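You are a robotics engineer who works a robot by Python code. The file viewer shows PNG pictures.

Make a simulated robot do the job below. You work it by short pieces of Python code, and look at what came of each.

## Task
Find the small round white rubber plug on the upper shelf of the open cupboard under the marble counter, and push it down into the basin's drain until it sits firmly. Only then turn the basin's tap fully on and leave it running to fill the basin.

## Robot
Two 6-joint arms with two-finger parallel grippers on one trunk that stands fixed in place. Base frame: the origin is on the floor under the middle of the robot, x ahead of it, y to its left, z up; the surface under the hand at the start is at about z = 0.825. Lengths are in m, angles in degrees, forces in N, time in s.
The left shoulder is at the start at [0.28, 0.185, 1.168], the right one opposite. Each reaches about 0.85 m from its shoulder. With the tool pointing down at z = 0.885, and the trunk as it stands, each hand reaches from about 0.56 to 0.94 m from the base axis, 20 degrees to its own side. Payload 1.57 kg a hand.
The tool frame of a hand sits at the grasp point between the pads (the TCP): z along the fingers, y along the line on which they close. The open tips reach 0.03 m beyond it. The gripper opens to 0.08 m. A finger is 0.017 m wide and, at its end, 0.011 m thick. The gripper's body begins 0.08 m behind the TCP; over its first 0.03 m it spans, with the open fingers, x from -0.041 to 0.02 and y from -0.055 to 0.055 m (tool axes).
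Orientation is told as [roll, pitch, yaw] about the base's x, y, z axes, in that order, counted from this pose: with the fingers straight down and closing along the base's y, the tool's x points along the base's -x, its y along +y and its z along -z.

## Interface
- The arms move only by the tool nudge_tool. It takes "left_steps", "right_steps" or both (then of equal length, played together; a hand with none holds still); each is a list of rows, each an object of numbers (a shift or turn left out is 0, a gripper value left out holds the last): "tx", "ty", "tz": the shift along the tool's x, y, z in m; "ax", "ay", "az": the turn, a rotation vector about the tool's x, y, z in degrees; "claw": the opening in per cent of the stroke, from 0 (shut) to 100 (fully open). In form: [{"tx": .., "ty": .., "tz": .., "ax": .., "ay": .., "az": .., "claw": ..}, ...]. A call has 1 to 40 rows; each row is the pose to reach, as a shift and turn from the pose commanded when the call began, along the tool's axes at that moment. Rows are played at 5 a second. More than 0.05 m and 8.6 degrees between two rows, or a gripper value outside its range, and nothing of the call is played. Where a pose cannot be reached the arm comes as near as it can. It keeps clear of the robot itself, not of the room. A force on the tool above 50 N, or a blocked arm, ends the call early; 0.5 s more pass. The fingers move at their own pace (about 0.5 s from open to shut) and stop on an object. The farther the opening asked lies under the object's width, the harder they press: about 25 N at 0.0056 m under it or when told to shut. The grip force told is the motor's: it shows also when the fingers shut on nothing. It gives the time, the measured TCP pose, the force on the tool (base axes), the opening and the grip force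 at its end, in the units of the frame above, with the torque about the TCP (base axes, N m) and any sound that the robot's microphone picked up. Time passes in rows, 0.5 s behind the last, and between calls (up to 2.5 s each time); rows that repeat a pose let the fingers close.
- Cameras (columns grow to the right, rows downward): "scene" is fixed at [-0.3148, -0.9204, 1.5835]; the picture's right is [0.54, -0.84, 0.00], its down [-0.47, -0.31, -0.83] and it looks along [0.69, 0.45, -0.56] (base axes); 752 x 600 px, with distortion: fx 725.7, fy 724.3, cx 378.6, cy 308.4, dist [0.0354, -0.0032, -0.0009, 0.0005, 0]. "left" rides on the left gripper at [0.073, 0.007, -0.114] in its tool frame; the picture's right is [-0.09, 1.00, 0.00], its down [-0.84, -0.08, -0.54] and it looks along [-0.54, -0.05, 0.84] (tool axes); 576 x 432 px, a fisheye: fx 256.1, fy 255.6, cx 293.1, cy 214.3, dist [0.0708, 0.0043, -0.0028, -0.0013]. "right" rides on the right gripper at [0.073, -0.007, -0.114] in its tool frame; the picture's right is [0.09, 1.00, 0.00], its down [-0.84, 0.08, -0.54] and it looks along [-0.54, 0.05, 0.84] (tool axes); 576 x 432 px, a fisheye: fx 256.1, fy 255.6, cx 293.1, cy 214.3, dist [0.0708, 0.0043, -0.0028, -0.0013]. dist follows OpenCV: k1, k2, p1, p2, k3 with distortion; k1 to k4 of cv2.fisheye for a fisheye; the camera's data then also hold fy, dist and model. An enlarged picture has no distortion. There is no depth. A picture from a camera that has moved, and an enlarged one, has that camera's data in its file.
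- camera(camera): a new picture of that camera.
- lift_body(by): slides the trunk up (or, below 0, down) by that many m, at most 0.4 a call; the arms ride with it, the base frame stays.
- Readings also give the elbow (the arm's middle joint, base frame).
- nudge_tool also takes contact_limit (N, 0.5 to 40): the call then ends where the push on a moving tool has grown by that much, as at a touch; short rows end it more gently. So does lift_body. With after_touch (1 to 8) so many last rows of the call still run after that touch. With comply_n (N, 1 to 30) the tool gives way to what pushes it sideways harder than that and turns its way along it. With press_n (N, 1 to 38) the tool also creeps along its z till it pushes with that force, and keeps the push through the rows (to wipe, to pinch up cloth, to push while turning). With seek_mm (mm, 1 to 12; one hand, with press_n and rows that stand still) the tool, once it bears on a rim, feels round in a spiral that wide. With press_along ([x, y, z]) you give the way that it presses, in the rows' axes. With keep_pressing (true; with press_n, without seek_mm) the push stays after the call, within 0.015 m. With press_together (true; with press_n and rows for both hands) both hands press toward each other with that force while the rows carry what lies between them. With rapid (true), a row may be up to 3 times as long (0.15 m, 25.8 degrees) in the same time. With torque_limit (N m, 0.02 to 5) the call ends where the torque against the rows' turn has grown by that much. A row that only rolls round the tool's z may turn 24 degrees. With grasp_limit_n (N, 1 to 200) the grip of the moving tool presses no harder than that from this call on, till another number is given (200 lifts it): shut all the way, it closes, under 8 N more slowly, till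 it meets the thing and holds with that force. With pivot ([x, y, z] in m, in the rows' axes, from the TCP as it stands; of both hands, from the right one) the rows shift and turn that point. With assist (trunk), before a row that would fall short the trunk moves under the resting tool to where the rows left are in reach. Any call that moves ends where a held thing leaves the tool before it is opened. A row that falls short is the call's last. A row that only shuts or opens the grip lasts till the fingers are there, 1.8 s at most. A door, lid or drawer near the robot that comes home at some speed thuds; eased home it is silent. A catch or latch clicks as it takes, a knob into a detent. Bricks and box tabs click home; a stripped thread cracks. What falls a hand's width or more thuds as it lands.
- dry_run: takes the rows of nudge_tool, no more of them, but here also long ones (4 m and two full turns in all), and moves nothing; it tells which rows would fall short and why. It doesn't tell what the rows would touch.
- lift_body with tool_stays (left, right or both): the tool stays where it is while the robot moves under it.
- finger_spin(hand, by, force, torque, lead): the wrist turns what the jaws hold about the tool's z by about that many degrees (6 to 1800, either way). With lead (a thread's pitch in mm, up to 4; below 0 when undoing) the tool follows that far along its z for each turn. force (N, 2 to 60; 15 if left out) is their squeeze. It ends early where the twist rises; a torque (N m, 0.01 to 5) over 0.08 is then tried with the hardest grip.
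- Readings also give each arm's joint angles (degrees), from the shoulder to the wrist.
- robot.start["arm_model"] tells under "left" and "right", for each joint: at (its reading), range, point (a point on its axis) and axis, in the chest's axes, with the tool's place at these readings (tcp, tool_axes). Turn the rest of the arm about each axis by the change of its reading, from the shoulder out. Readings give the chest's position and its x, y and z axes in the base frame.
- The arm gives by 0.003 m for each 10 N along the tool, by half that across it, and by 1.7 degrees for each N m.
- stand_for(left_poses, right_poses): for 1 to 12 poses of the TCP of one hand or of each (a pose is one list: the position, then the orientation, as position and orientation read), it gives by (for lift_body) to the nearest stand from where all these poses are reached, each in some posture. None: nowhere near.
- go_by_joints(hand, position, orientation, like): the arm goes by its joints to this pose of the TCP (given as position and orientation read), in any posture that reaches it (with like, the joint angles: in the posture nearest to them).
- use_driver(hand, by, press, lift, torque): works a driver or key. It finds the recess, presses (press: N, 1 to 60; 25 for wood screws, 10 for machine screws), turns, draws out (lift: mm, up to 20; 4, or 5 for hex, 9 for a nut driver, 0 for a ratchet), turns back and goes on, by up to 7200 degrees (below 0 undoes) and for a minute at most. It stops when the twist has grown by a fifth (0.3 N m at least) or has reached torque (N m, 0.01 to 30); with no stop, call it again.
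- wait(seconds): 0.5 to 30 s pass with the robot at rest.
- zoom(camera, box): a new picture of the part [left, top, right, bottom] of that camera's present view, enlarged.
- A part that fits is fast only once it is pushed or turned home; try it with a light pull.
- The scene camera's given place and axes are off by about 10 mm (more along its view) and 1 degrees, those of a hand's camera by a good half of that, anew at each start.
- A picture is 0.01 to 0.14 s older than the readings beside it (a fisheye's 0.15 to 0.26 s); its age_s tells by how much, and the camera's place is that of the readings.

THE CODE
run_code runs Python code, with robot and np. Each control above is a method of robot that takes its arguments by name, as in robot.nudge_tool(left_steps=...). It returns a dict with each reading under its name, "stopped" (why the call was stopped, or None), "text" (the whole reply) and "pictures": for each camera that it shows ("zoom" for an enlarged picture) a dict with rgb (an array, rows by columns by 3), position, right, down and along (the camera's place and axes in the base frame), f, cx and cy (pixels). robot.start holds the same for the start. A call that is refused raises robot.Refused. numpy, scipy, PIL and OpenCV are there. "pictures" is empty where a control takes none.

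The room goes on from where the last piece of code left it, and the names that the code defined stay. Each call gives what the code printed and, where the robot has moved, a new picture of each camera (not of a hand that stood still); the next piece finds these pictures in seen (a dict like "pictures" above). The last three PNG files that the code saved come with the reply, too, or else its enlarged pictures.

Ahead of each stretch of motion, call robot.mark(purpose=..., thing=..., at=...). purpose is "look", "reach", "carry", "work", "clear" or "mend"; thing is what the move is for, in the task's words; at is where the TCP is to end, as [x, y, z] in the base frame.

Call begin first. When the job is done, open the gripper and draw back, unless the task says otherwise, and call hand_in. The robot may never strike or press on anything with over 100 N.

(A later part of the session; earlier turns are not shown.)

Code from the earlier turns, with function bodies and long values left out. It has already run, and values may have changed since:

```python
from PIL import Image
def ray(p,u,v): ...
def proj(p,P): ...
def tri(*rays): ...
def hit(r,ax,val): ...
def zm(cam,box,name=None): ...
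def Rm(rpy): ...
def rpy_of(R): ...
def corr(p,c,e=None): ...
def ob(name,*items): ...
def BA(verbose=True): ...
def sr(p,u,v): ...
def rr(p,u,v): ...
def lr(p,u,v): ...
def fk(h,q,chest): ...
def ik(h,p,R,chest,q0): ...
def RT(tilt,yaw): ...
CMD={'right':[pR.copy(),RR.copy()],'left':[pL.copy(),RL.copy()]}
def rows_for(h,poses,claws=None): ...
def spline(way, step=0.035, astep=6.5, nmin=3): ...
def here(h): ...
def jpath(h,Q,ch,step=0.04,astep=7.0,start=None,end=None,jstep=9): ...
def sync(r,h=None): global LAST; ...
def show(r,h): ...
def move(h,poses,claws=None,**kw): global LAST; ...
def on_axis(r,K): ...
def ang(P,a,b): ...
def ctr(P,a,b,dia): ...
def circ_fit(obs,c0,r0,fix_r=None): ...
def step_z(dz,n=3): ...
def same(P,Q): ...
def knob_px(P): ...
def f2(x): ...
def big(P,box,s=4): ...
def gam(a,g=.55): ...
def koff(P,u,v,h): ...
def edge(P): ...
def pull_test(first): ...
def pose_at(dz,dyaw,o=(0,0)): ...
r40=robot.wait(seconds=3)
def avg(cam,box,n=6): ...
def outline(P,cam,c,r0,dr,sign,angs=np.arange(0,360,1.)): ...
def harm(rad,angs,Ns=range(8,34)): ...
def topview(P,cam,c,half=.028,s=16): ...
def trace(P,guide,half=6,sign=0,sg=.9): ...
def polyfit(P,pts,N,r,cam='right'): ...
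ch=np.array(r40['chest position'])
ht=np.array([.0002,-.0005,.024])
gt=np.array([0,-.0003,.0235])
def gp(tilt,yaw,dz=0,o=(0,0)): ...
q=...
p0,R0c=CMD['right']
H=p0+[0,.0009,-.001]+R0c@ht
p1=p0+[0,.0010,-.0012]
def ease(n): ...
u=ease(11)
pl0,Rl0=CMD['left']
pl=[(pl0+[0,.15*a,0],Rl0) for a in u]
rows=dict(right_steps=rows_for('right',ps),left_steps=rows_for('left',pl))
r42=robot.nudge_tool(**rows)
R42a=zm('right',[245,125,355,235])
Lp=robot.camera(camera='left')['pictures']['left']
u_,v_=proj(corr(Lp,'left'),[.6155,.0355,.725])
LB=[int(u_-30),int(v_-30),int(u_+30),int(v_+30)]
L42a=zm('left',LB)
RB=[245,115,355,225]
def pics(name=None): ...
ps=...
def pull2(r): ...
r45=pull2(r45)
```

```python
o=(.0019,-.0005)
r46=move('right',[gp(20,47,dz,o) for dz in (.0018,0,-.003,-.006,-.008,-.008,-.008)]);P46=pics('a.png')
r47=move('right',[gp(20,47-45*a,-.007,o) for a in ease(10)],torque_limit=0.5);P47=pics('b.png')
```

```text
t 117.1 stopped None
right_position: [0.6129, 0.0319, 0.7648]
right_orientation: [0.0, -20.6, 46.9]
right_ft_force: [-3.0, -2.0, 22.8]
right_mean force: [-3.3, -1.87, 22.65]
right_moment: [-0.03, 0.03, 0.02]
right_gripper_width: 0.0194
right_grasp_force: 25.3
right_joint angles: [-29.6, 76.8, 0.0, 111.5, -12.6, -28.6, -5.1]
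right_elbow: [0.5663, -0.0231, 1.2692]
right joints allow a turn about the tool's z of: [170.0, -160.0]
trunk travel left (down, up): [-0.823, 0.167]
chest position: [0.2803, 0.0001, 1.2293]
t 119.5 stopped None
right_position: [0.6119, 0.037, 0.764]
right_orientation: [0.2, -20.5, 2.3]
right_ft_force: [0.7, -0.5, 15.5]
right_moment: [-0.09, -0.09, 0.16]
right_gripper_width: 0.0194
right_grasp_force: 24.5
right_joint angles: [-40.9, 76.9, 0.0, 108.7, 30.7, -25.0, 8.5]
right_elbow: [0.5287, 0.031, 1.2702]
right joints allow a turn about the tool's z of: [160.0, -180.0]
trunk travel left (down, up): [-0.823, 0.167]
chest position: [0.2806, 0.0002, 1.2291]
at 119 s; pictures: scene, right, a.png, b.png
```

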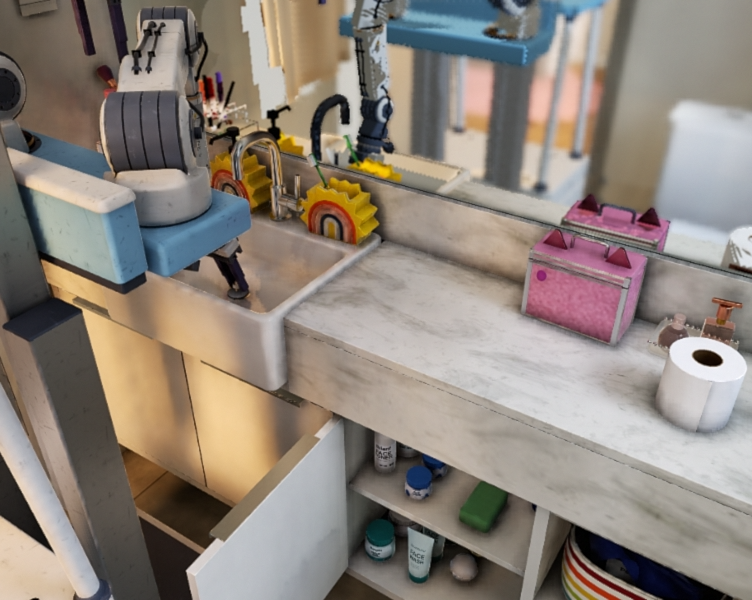

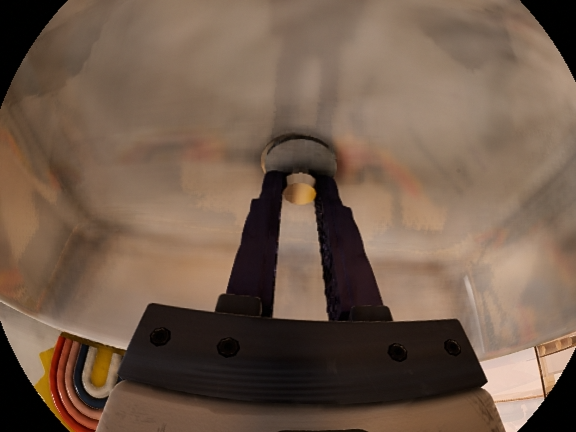

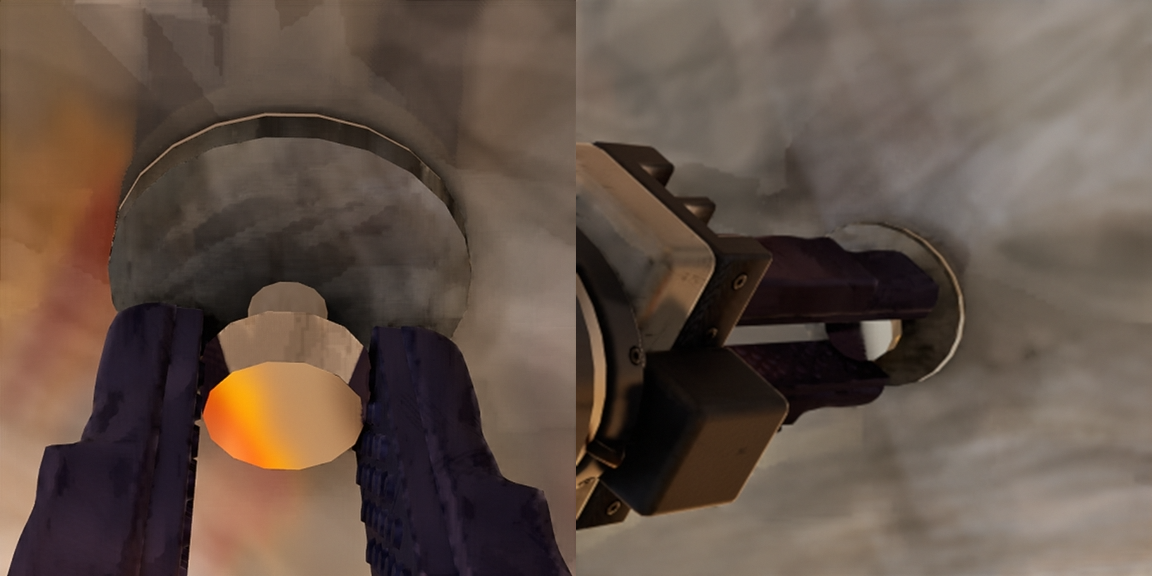

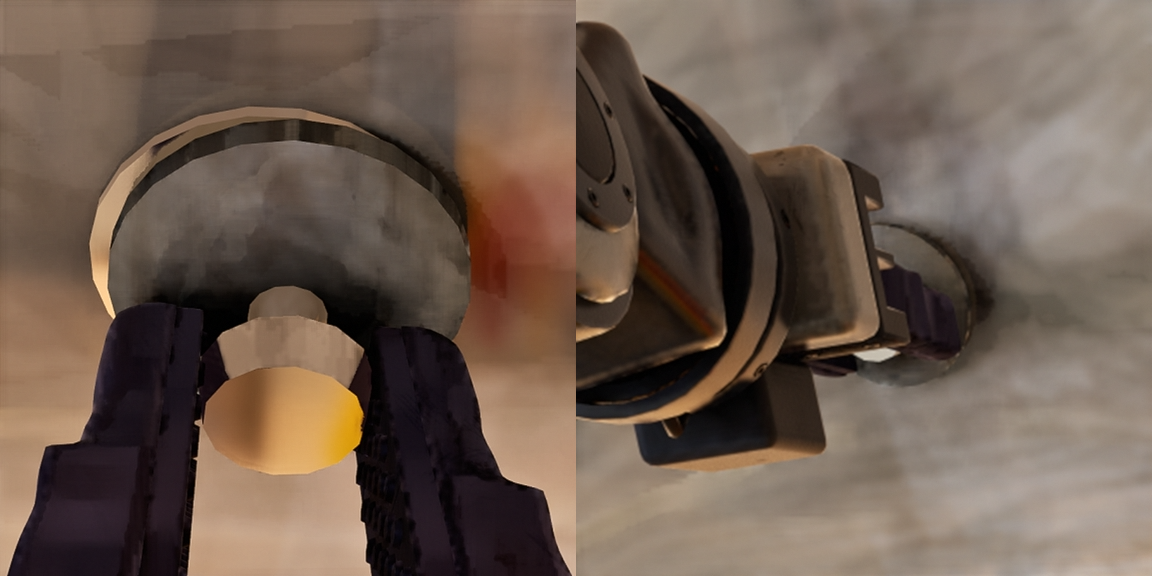

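```python
o1=np.array(o);o2=np.array([-.0003,-.004])
u=ease(10)
ps=[gp(20,2,0,o1)]+[gp(20,2-48*a,.003+.022*np.sin(np.pi*(i+1)/10),o1+(o2-o1)*a) for i,a in enumerate(u)]+[gp(20,-46,.002,o2)]
print(robot.dry_run(right_steps=rows_for('right',ps))['text'])
r48=move('right',ps);P48=pics('a.png')
```

```text
every row is in reach
t 122.1 stopped None
right_position: [0.6109, 0.0396, 0.7671]
right_orientation: [0.1, -20.0, -46.2]
right_ft_force: [-0.3, 0.8, -0.3]
right_moment: [0.0, 0.0, 0.0]
right_gripper_width: 0.0194
right_grasp_force: 24.9
right_joint angles: [-45.4, 77.5, 0.0, 96.6, 106.6, -21.1, -16.1]
right_elbow: [0.513, 0.0485, 1.2654]
right joints allow a turn about the tool's z of: [190.0, -150.0]
trunk travel left (down, up): [-0.823, 0.167]
chest position: [0.2805, 0.0001, 1.2275]
at 122 s; pictures: scene, right, a.png
```

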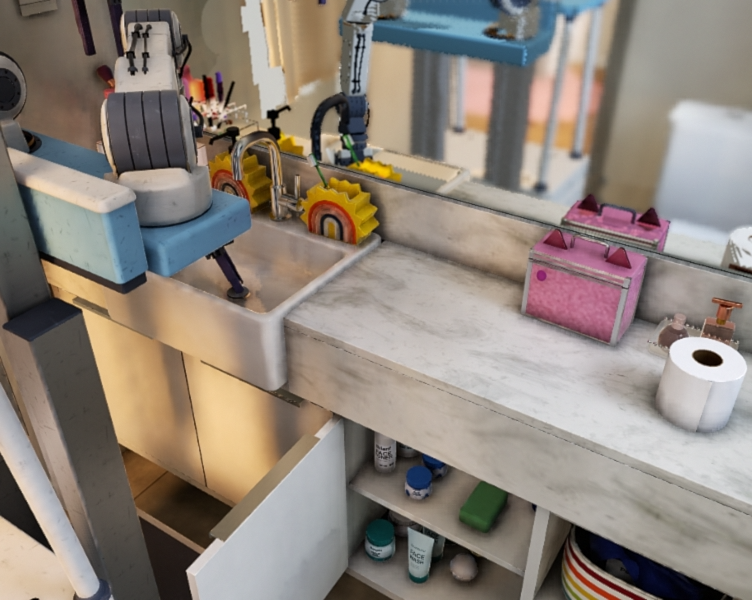

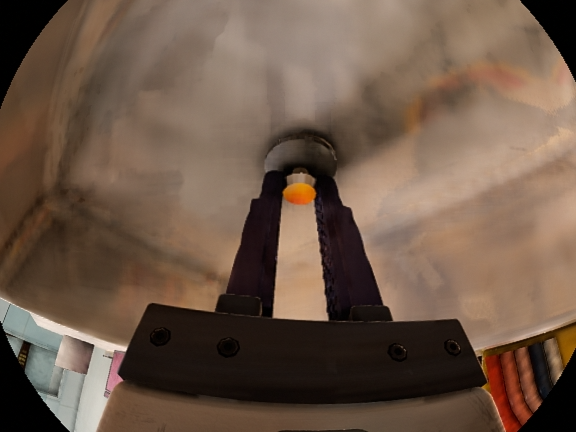

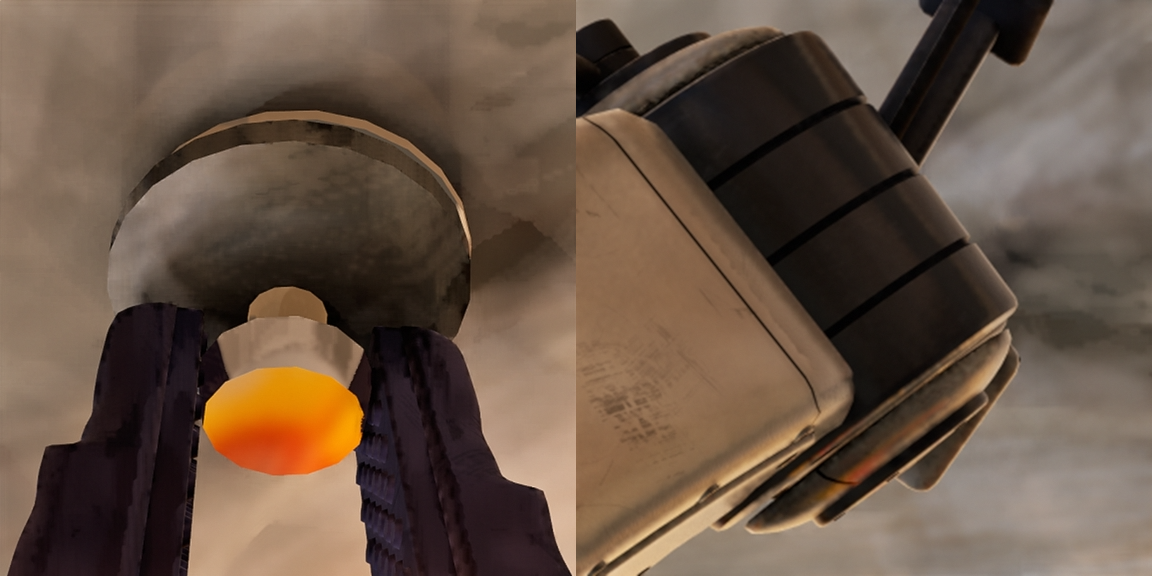

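```python
H[2]-=.0005
def pics(name=None):
    a=zm('right',RB);b_=zm('scene',[205,262,275,322])
    if name: Image.fromarray(np.hstack([a['rgb'],b_['rgb'][12:588,88:664]])).save(name)
    return a,b_
o3=o2+[.0016,-.0006]
r49=move('right',[gp(20,-46,dz,o3) for dz in (.002,0,-.003,-.006,-.008,-.009,-.009,-.009)]);P49=pics('a.png')
r50=move('right',[gp(20,-46,dz,o3) for dz in (-.004,-.001,0,0,0)])
r50=pull2(r50);P50=pics('b.png')
```

```text
t 123.7 stopped None
right_position: [0.613, 0.0396, 0.7634]
right_orientation: [0.2, -20.7, -46.2]
right_ft_force: [-1.5, -2.3, 27.9]
right_mean force: [-2.12, -2.53, 26.9]
right_moment: [-0.17, -0.01, 0.0]
right_gripper_width: 0.0194
right_grasp_force: 24.6
right_joint angles: [-45.3, 78.3, 0.0, 95.5, 106.6, -21.6, -16.2]
right_elbow: [0.5115, 0.0468, 1.2615]
right joints allow a turn about the tool's z of: [190.0, -150.0]
trunk travel left (down, up): [-0.823, 0.167]
chest position: [0.2788, -0.0006, 1.2287]
t 124.8 stopped None
right_position: [0.612, 0.0389, 0.7648]
right_orientation: [0.1, -20.1, -46.2]
right_ft_force: [-0.2, -0.2, -0.8]
right_mean force: [-0.06, -0.49, -0.34]
right_moment: [0.0, -0.01, -0.02]
right_gripper_width: 0.0194
right_grasp_force: 24.8
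right_joint angles: [-45.2, 77.8, 0.0, 96.2, 106.6, -21.0, -16.4]
right_elbow: [0.5132, 0.0488, 1.2625]
right joints allow a turn about the tool's z of: [190.0, -150.0]
trunk travel left (down, up): [-0.823, 0.167]
chest position: [0.2791, 0.0006, 1.2276]
0.0006 None [0.6125, 0.0404, 0.7673] [0.1, -20.1, -46.2] [0.6, -0.3, -1.0] [0.29, 0.18, -0.3] []
0.0006 None [0.6122, 0.039, 0.7666] [0.2, -20.1, -46.2] [0.0, 0.1, -0.2] [0.24, 0.12, -0.29] []
0.0006 None [0.6122, 0.0393, 0.7665] [0.2, -20.1, -46.2] [0.5, -0.2, -0.2] [0.12, 0.33, -0.33] []
at 127 s; pictures: scene, a.png, b.png
```

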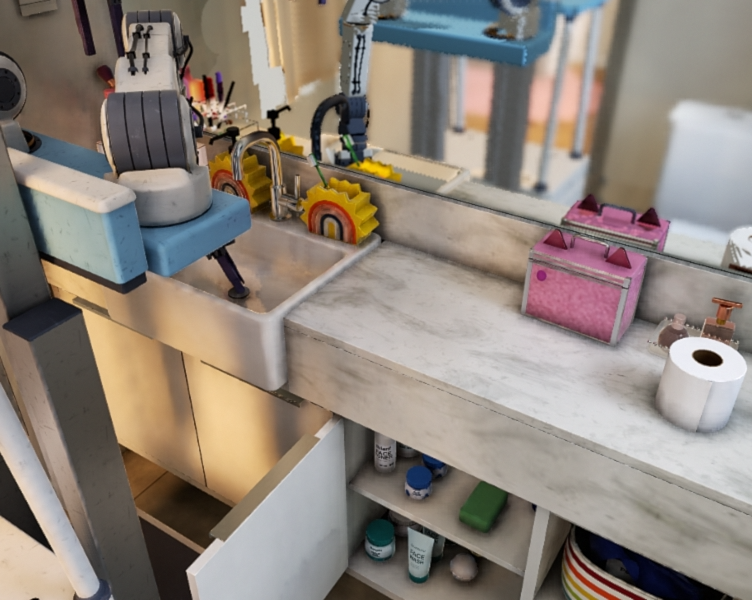

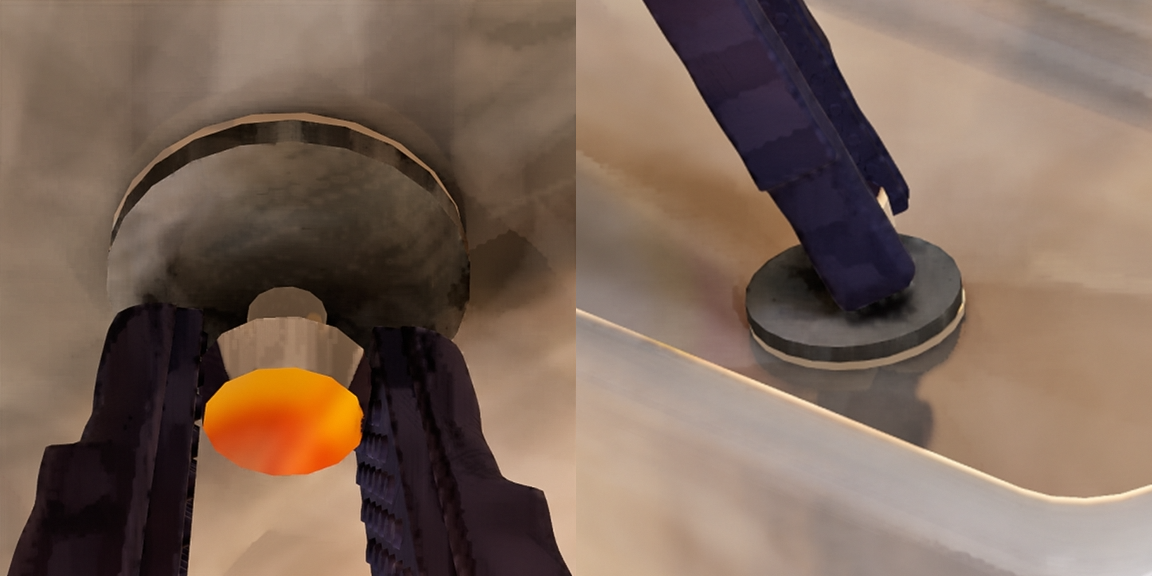

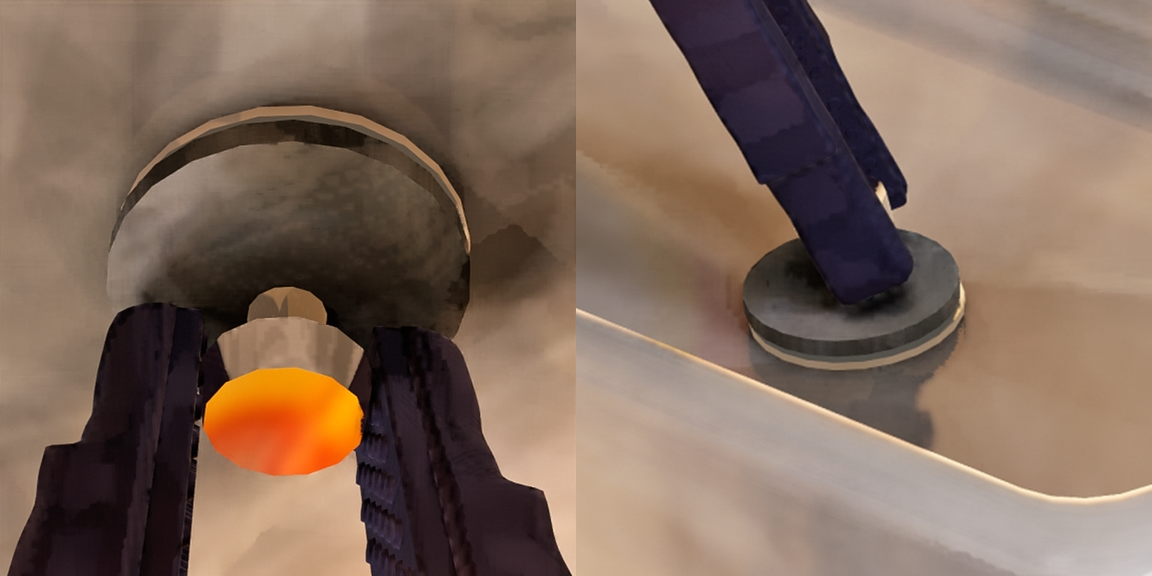

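```python
robot.mark(purpose="mend",thing="small round white rubber plug",at=[float(x) for x in gp(20,90)[0]])
r51=move('right',[gp(20,-46,-.0006,o3+[.0003,-.0002])]*3,[0,0,48])
H[2]+=.0005
u=np.r_[ease(6)[:3]*4.0/20,np.linspace(3/20,17/20,15),1-ease(6)[:3][::-1]*4.0/20,1]
o4=np.array([.0002,0])
ps=[gp(20,-46+136*a,.003*min(1,8*a+.3,12*(1-a)),o3+(o4-o3)*a) for a in u]
print(robot.dry_run(right_steps=rows_for('right',ps))['text'])
r52=move('right',ps);P52=pics('a.png')
```

```text
t 128.0 stopped None
right_position: [0.613, 0.0378, 0.7637]
right_orientation: [0.1, -20.1, -46.2]
right_ft_force: [-0.4, -0.5, -0.6]
right_mean force: [0.15, 0.25, 0.35]
right_moment: [0.0, 0.02, 0.01]
right_gripper_width: 0.0385
right_grasp_force: 0.1
right_joint angles: [-45.0, 78.0, 0.0, 96.2, 105.9, -21.0, -15.9]
right_elbow: [0.5149, 0.0471, 1.26]
right joints allow a turn about the tool's z of: [190.0, -150.0]
trunk travel left (down, up): [-0.823, 0.167]
chest position: [0.2791, 0.0006, 1.2277]
every row is in reach
t 132.8 stopped None
right_position: [0.6174, 0.0286, 0.7653]
right_orientation: [-0.2, -20.1, 89.7]
right_ft_force: [0.3, -0.6, 0.2]
right_moment: [-0.03, 0.0, 0.02]
right_gripper_width: 0.0385
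right_grasp_force: 0.1
right_joint angles: [-22.1, 77.1, 0.0, 103.2, -66.1, -20.2, -1.5]
right_elbow: [0.5846, -0.0602, 1.2662]
right joints allow a turn about the tool's z of: [170.0, -170.0]
trunk travel left (down, up): [-0.823, 0.167]
chest position: [0.2791, 0.0005, 1.2277]
at 133 s; pictures: scene, right, a.png
```

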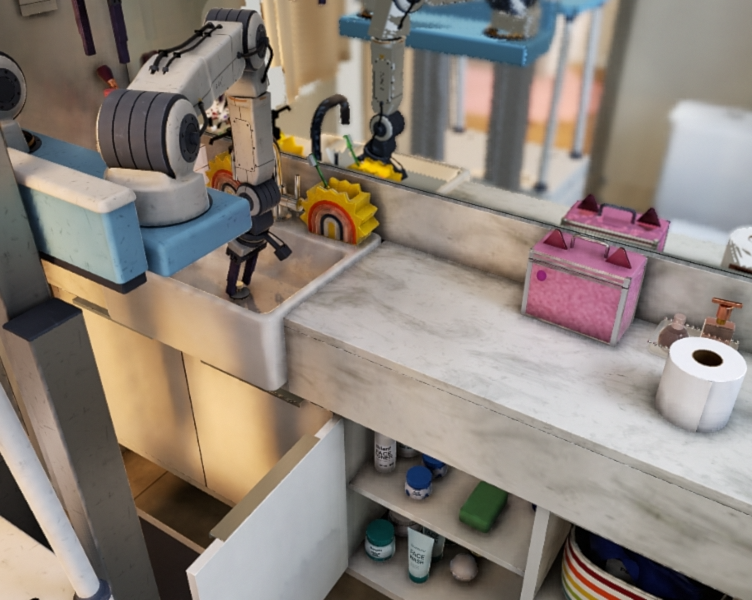

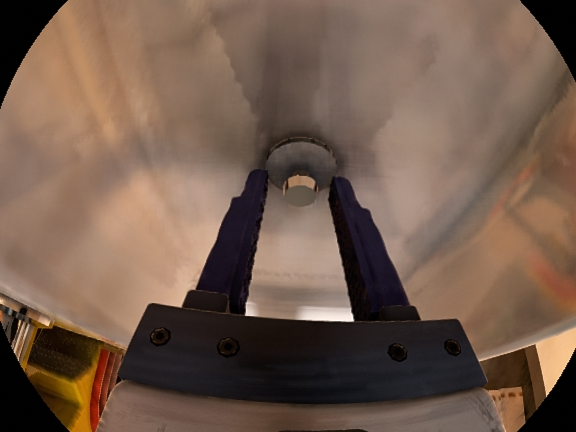

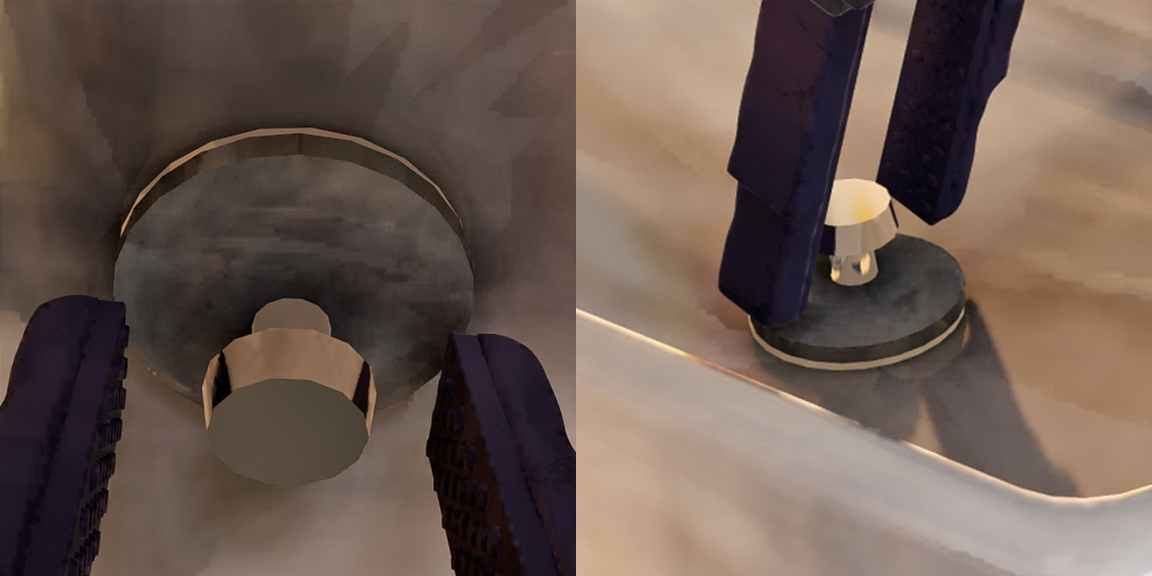

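```python
robot.mark(purpose="work",thing="small round white rubber plug",at=[float(x) for x in gp(20,0)[0]])
o5=o4+[-.0005,.0018]
r53=move('right',[gp(20,90,0,o5)]*5,[48,48,0,0,0]);P53=pics('a.png')
r54=pull2(r53);P54=pics('b.png')
```

```text
t 134.2 stopped None
right_position: [0.6172, 0.0309, 0.7649]
right_orientation: [-0.3, -20.2, 89.7]
right_ft_force: [0.0, -0.7, 1.0]
right_mean force: [-0.37, -0.18, 0.51]
right_moment: [0.05, -0.03, 0.01]
right_gripper_width: 0.0193
right_grasp_force: 24.7
right_joint angles: [-22.4, 77.0, 0.0, 103.2, -66.1, -20.2, -1.2]
right_elbow: [0.5839, -0.0594, 1.2674]
right joints allow a turn about the tool's z of: [170.0, -170.0]
trunk travel left (down, up): [-0.823, 0.167]
chest position: [0.2791, 0.0005, 1.2277]
0.0006 None [0.6165, 0.0317, 0.7649] [-0.3, -20.1, 89.6] [-0.5, -0.5, -0.2] [0.42, -0.08, 0.41] []
0.0006 None [0.6165, 0.0307, 0.7657] [-0.2, -20.1, 89.6] [0.1, -0.2, -1.1] [0.07, 0.31, -0.05] []
0.0006 None [0.6173, 0.0303, 0.7664] [-0.3, -20.1, 89.8] [0.1, 0.6, 0.1] [0.0, -0.01, -0.08] []
at 136 s; pictures: scene, right, a.png, b.png
```

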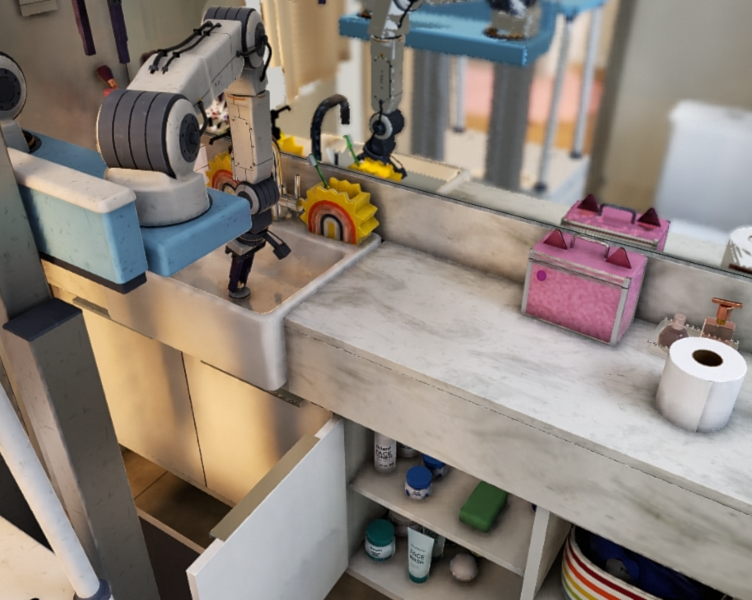

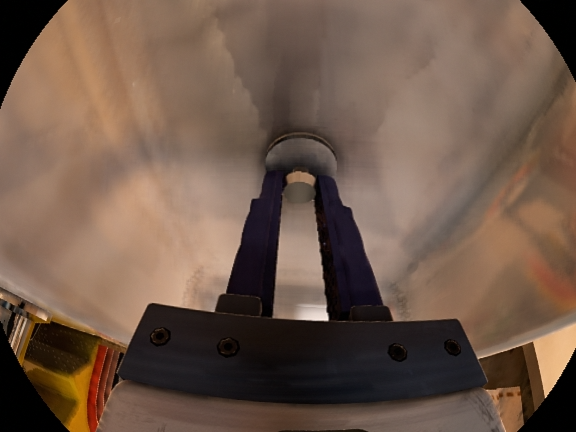

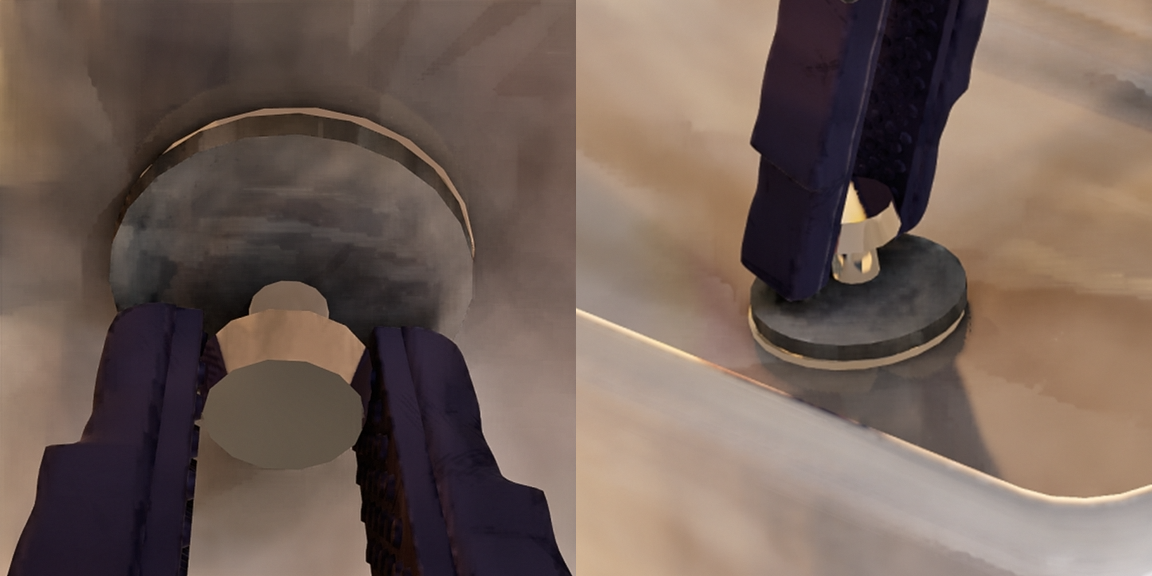

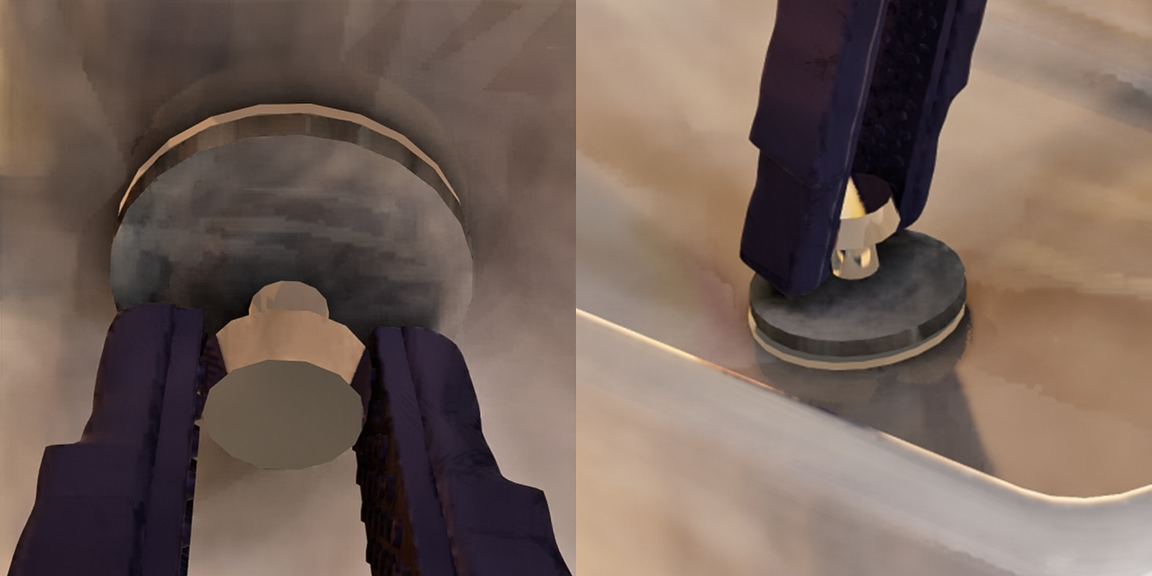

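```python
o6=np.array([.0012,-.0031])
def trap(n):
    w=np.minimum(1,np.minimum(np.arange(n)+1,n-np.arange(n))/3.);return np.cumsum(w)/w.sum()
u=trap(15)
ps=[gp(20,90-90*a,.003+.028*np.sin(np.pi*(i+1)/15),o5+(o6-o5)*a) for i,a in enumerate(u)]+[gp(20,0,.0015,o6)]
r55=move('right',ps);P55=pics('a.png')
```

```text
t 139.9 stopped None
right_position: [0.6099, 0.0348, 0.7662]
right_orientation: [0.1, -20.1, -0.2]
right_ft_force: [0.6, 0.2, 0.6]
right_moment: [0.04, 0.02, 0.0]
right_gripper_width: 0.0193
right_grasp_force: 24.9
right_joint angles: [-40.9, 76.3, 0.0, 109.4, 32.2, -24.7, 9.5]
right_elbow: [0.5277, 0.0291, 1.2734]
right joints allow a turn about the tool's z of: [160.0, -180.0]
trunk travel left (down, up): [-0.823, 0.167]
chest position: [0.2791, 0.0005, 1.2277]
at 140 s; pictures: scene, right, a.png
```

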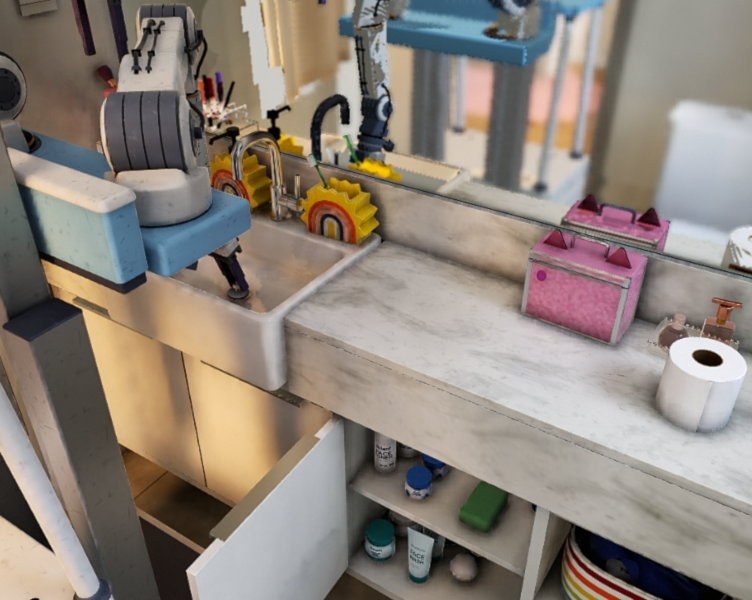

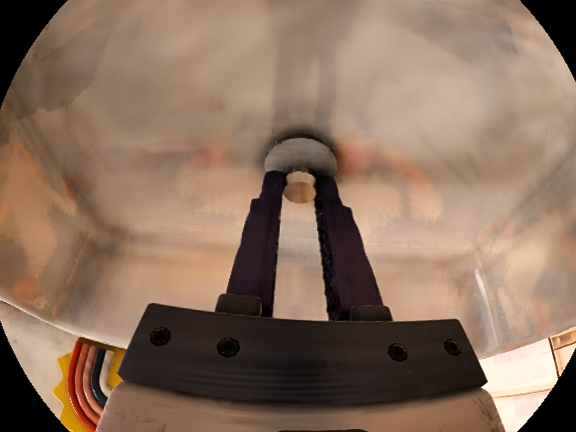

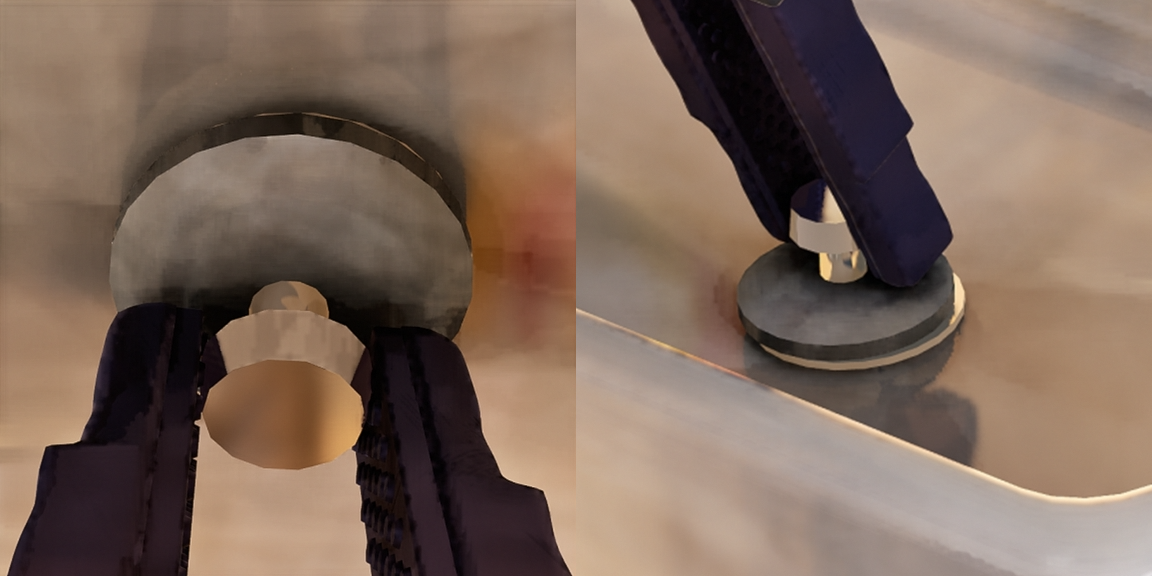

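```python
o7=o6+[.0027,.0002]
r56=move('right',[gp(20,0,dz,o7) for dz in (.0015,.001,-.002,-.006,-.010,-.013,-.014,-.014,-.014)])
fz=r56['right_mean force'][2]
if fz<43 and not r56['stopped']: r56=step_z(-(46-fz)/3000,5)
P56=pics('a.png')
r57=move('right',[gp(20,0,dz,o7) for dz in (-.010,-.005,-.002,-.0015,-.0015,-.0015)])
r57=pull2(r57);P57=pics('b.png')
```

```text
t 141.8 stopped None
right_position: [0.6107, 0.0348, 0.7633]
right_orientation: [0.3, -20.7, -0.2]
right_ft_force: [-1.9, -3.8, 30.7]
right_mean force: [-2.38, -3.87, 30.73]
right_moment: [-0.13, -0.09, 0.0]
right_gripper_width: 0.0193
right_grasp_force: 24.9
right_joint angles: [-41.0, 77.2, 0.0, 108.4, 32.5, -25.3, 9.3]
right_elbow: [0.5268, 0.0293, 1.2655]
right joints allow a turn about the tool's z of: [160.0, -180.0]
trunk travel left (down, up): [-0.823, 0.167]
chest position: [0.2796, 0.0008, 1.2285]
-0.00509 None [0.6116, 0.0366, 0.7612] [0.3, -21.1, -0.3] [-3.4, -5.0, 41.1] [-3.54, -4.91, 40.72] []
t 144.2 stopped None
right_position: [0.6129, 0.0356, 0.7647]
right_orientation: [0.2, -20.1, -0.1]
right_ft_force: [-0.1, 0.1, 0.4]
right_mean force: [0.01, 0.1, -0.32]
right_moment: [0.03, -0.01, -0.01]
right_gripper_width: 0.0193
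right_grasp_force: 25.0
right_joint angles: [-40.7, 76.7, 0.0, 108.6, 32.5, -24.4, 8.9]
right_elbow: [0.5304, 0.0296, 1.2666]
right joints allow a turn about the tool's z of: [160.0, -180.0]
trunk travel left (down, up): [-0.823, 0.167]
chest position: [0.2808, 0.0002, 1.2285]
0.0006 None [0.6117, 0.036, 0.7637] [0.2, -20.1, -0.1] [0.6, -0.6, -0.4] [-0.1, -0.3, -0.35] []
0.0006 None [0.6113, 0.0355, 0.7644] [0.2, -20.1, 0.0] [-0.4, -0.1, -0.3] [-0.11, 0.33, -0.13] []
0.0006 None [0.6114, 0.0356, 0.7643] [0.2, -20.1, -0.1] [-0.3, 0.3, -0.4] [-0.02, -0.41, -0.59] []
0.0006 None [0.6116, 0.0352, 0.7648] [0.2, -20.1, -0.1] [-0.2, 0.2, -0.6] [0.03, -0.47, -0.56] []
at 147 s; pictures: scene, a.png, b.png
```

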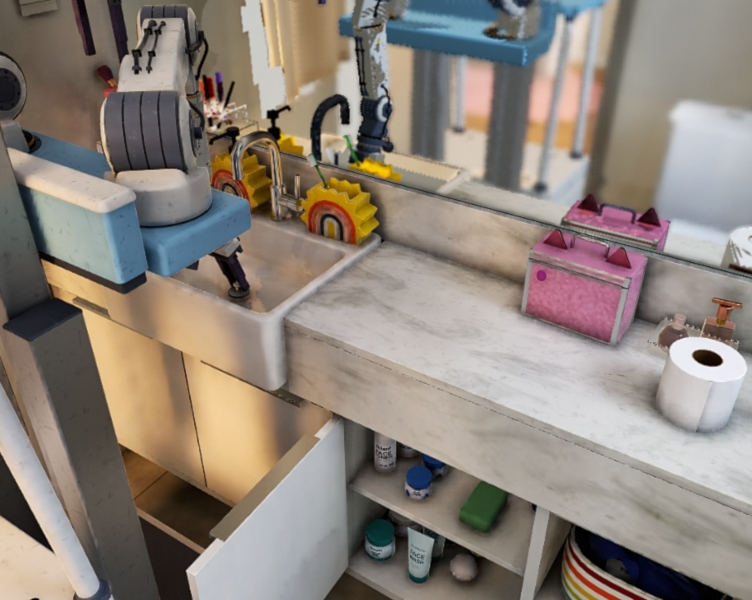

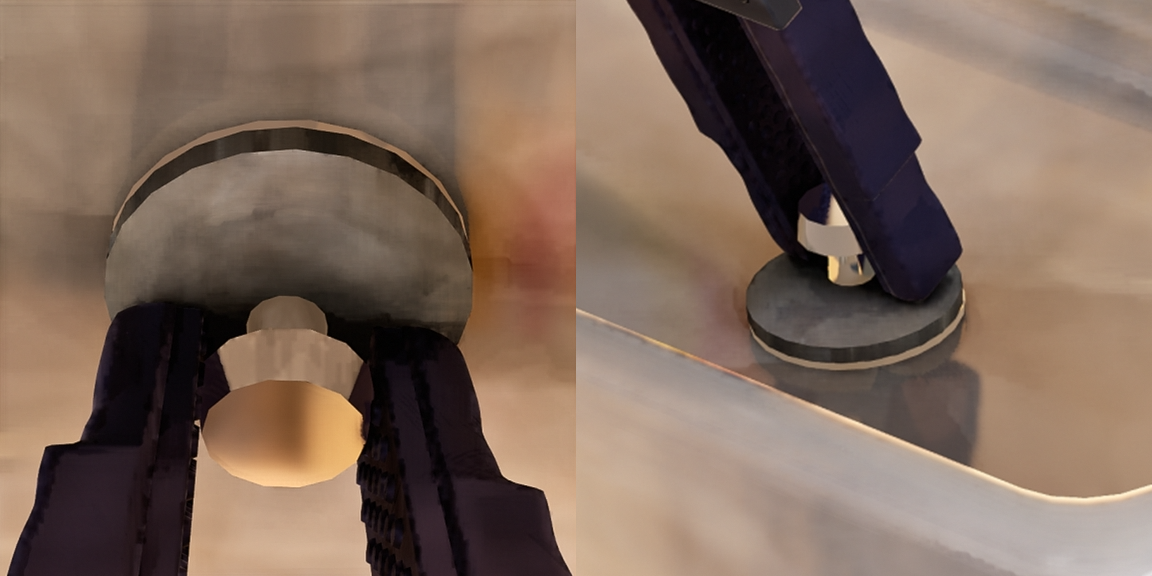

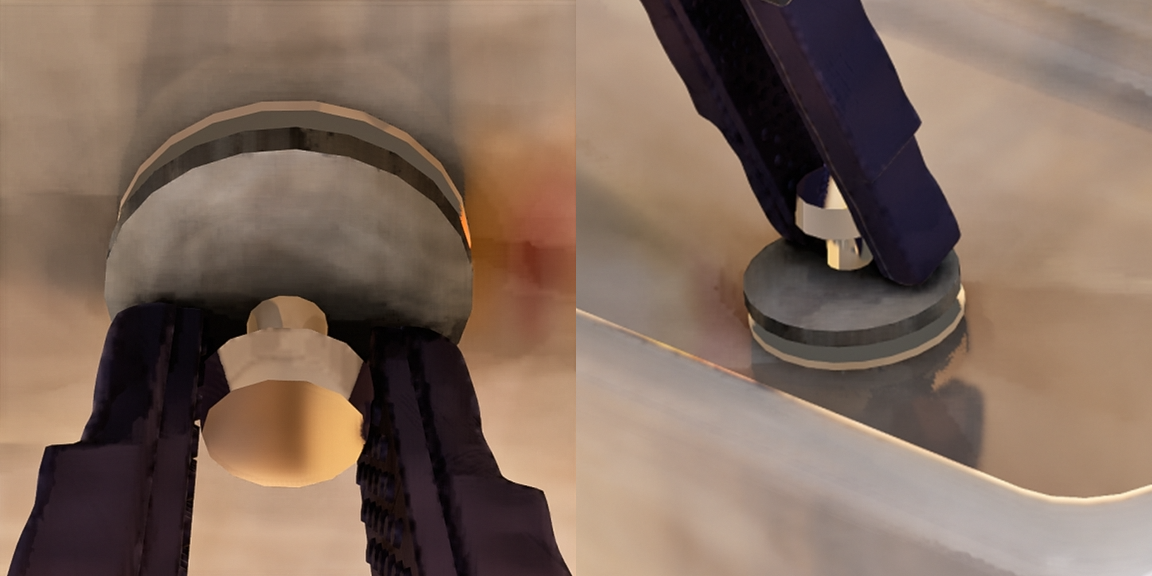

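```python
H[2]-=.003
o8=np.array([.0012,-.0062])
u=trap(15)
ps=[gp(20,-86*a,.004+.028*np.sin(np.pi*(i+1)/15),o7+(o8-o7)*a) for i,a in enumerate(u)]+[gp(20,-86,.002,o8)]
print(robot.dry_run(right_steps=rows_for('right',ps))['text'])
r58=move('right',ps);P58=pics('a.png')
```

```text
every row is in reach
t 150.6 stopped None
right_position: [0.6165, 0.0396, 0.7641]
right_orientation: [0.0, -20.0, -86.2]
right_ft_force: [-0.3, 1.0, -0.8]
right_moment: [0.01, 0.01, 0.02]
right_gripper_width: 0.0193
right_grasp_force: 25.3
right_joint angles: [-42.2, 81.0, 0.0, 82.3, 150.5, -33.0, -24.4]
right_elbow: [0.5246, 0.0389, 1.2432]
right joints allow a turn about the tool's z of: [190.0, -150.0]
trunk travel left (down, up): [-0.823, 0.167]
chest position: [0.2808, 0.0001, 1.2285]
at 151 s; pictures: scene, right, a.png
```

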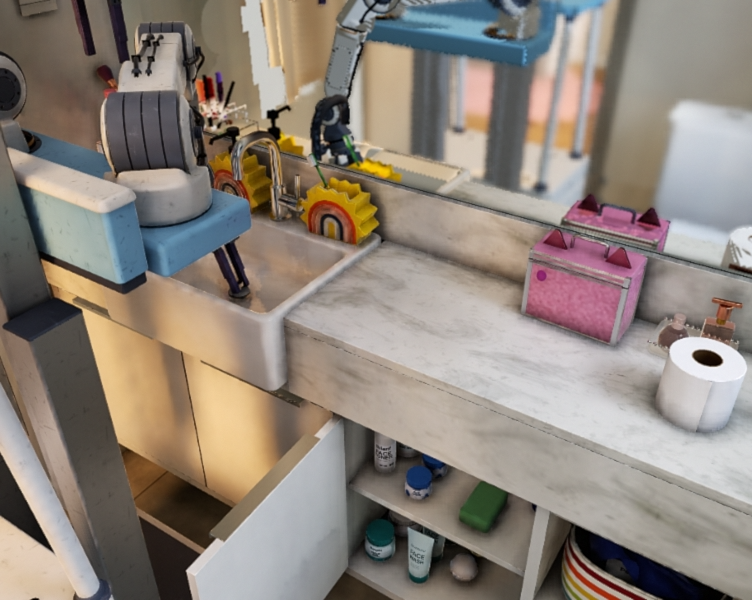

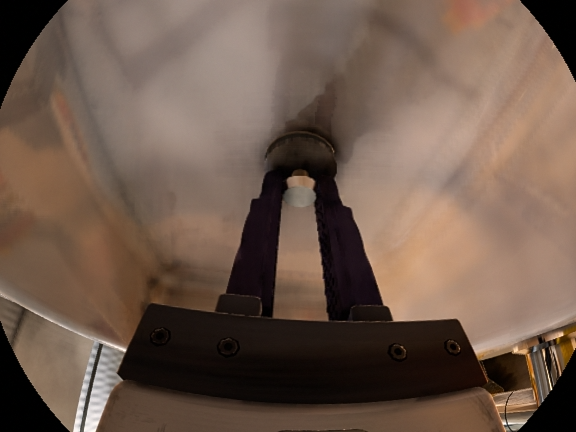

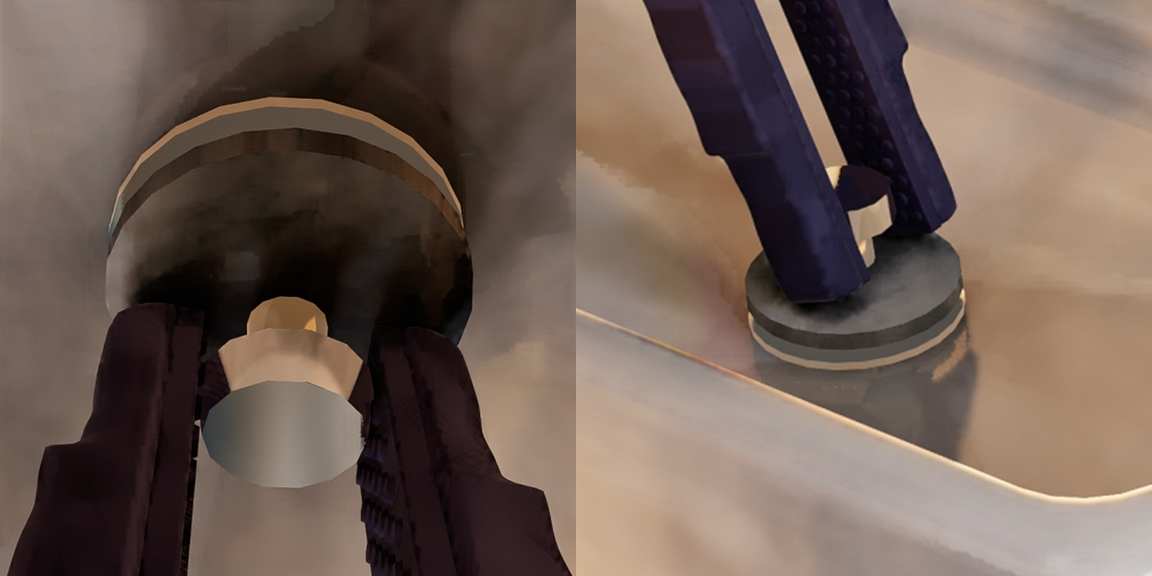

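```python
o9=o8+[-.0005,.0002];H[2]-=.0013
r59=move('right',[gp(20,-86,dz,o9) for dz in (.0015,0,-.003,-.007,-.010,-.012,-.013,-.013,-.013)])
fz=r59['right_mean force'][2]
if fz<44 and not r59['stopped']: r59=step_z(-(46.5-fz)/3000,6)
P59=pics('a.png')
p_=CMD['right'][0].copy();R_=CMD['right'][1];back=r59['right_mean force'][2]/3600
r60=move('right',[(p_+[0,0,back*a],R_) for a in (.3,.65,.9,1,1,1)])
for i in range(7):
    f=r60['right_mean force'][2]
    if f<-1.5: break
    r60=step_z(float(np.clip(f/3300,.0005,.004)),3)
    if f<0.3 and -1.0<r60['right_mean force'][2]<0.3: break
P60=pics('b.png')
```

```text
t 152.4 stopped None
right_position: [0.6172, 0.0406, 0.7611]
right_orientation: [0.2, -20.6, -86.3]
right_ft_force: [-3.1, -4.3, 36.6]
right_mean force: [-3.1, -4.73, 36.41]
right_moment: [-0.25, 0.03, -0.02]
right_gripper_width: 0.0193
right_grasp_force: 25.3
right_joint angles: [-42.5, 81.9, 0.0, 80.9, 150.4, -33.9, -24.3]
right_elbow: [0.5223, 0.0393, 1.2382]
right joints allow a turn about the tool's z of: [190.0, -150.0]
trunk travel left (down, up): [-0.823, 0.167]
chest position: [0.2777, -0.0007, 1.2287]
-0.0033633333333333345 None [0.6175, 0.0411, 0.761] [0.1, -20.6, -86.3] [-3.4, -4.9, 42.7] [-3.41, -5.17, 43.33] []
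t 155.0 stopped None
right_position: [0.6166, 0.0407, 0.7613]
right_orientation: [0.2, -20.2, -86.3]
right_ft_force: [-0.2, -1.0, 9.0]
right_mean force: [-0.54, -1.09, 9.63]
right_moment: [-0.17, -0.02, -0.02]
right_gripper_width: 0.0193
right_grasp_force: 25.0
right_joint angles: [-42.4, 81.6, 0.0, 81.3, 150.5, -33.4, -24.3]
right_elbow: [0.5216, 0.0361, 1.2416]
right joints allow a turn about the tool's z of: [190.0, -150.0]
trunk travel left (down, up): [-0.823, 0.167]
chest position: [0.2799, -0.0004, 1.2285]
0.0029181818181818185 None [0.6165, 0.0405, 0.7615] [0.2, -20.0, -86.2] [1.0, -0.7, 1.4] [0.78, 0.02, 2.64] []
0.0008 None [0.6163, 0.0396, 0.7615] [0.0, -20.1, -86.1] [-0.3, 0.6, -0.9] [0.49, 0.63, 0.25] []
0.0005 None [0.6185, 0.0398, 0.7622] [0.0, -20.1, -86.1] [0.5, 0.2, -0.1] [0.18, 0.38, -0.12] []
at 157 s; pictures: scene, a.png, b.png
```

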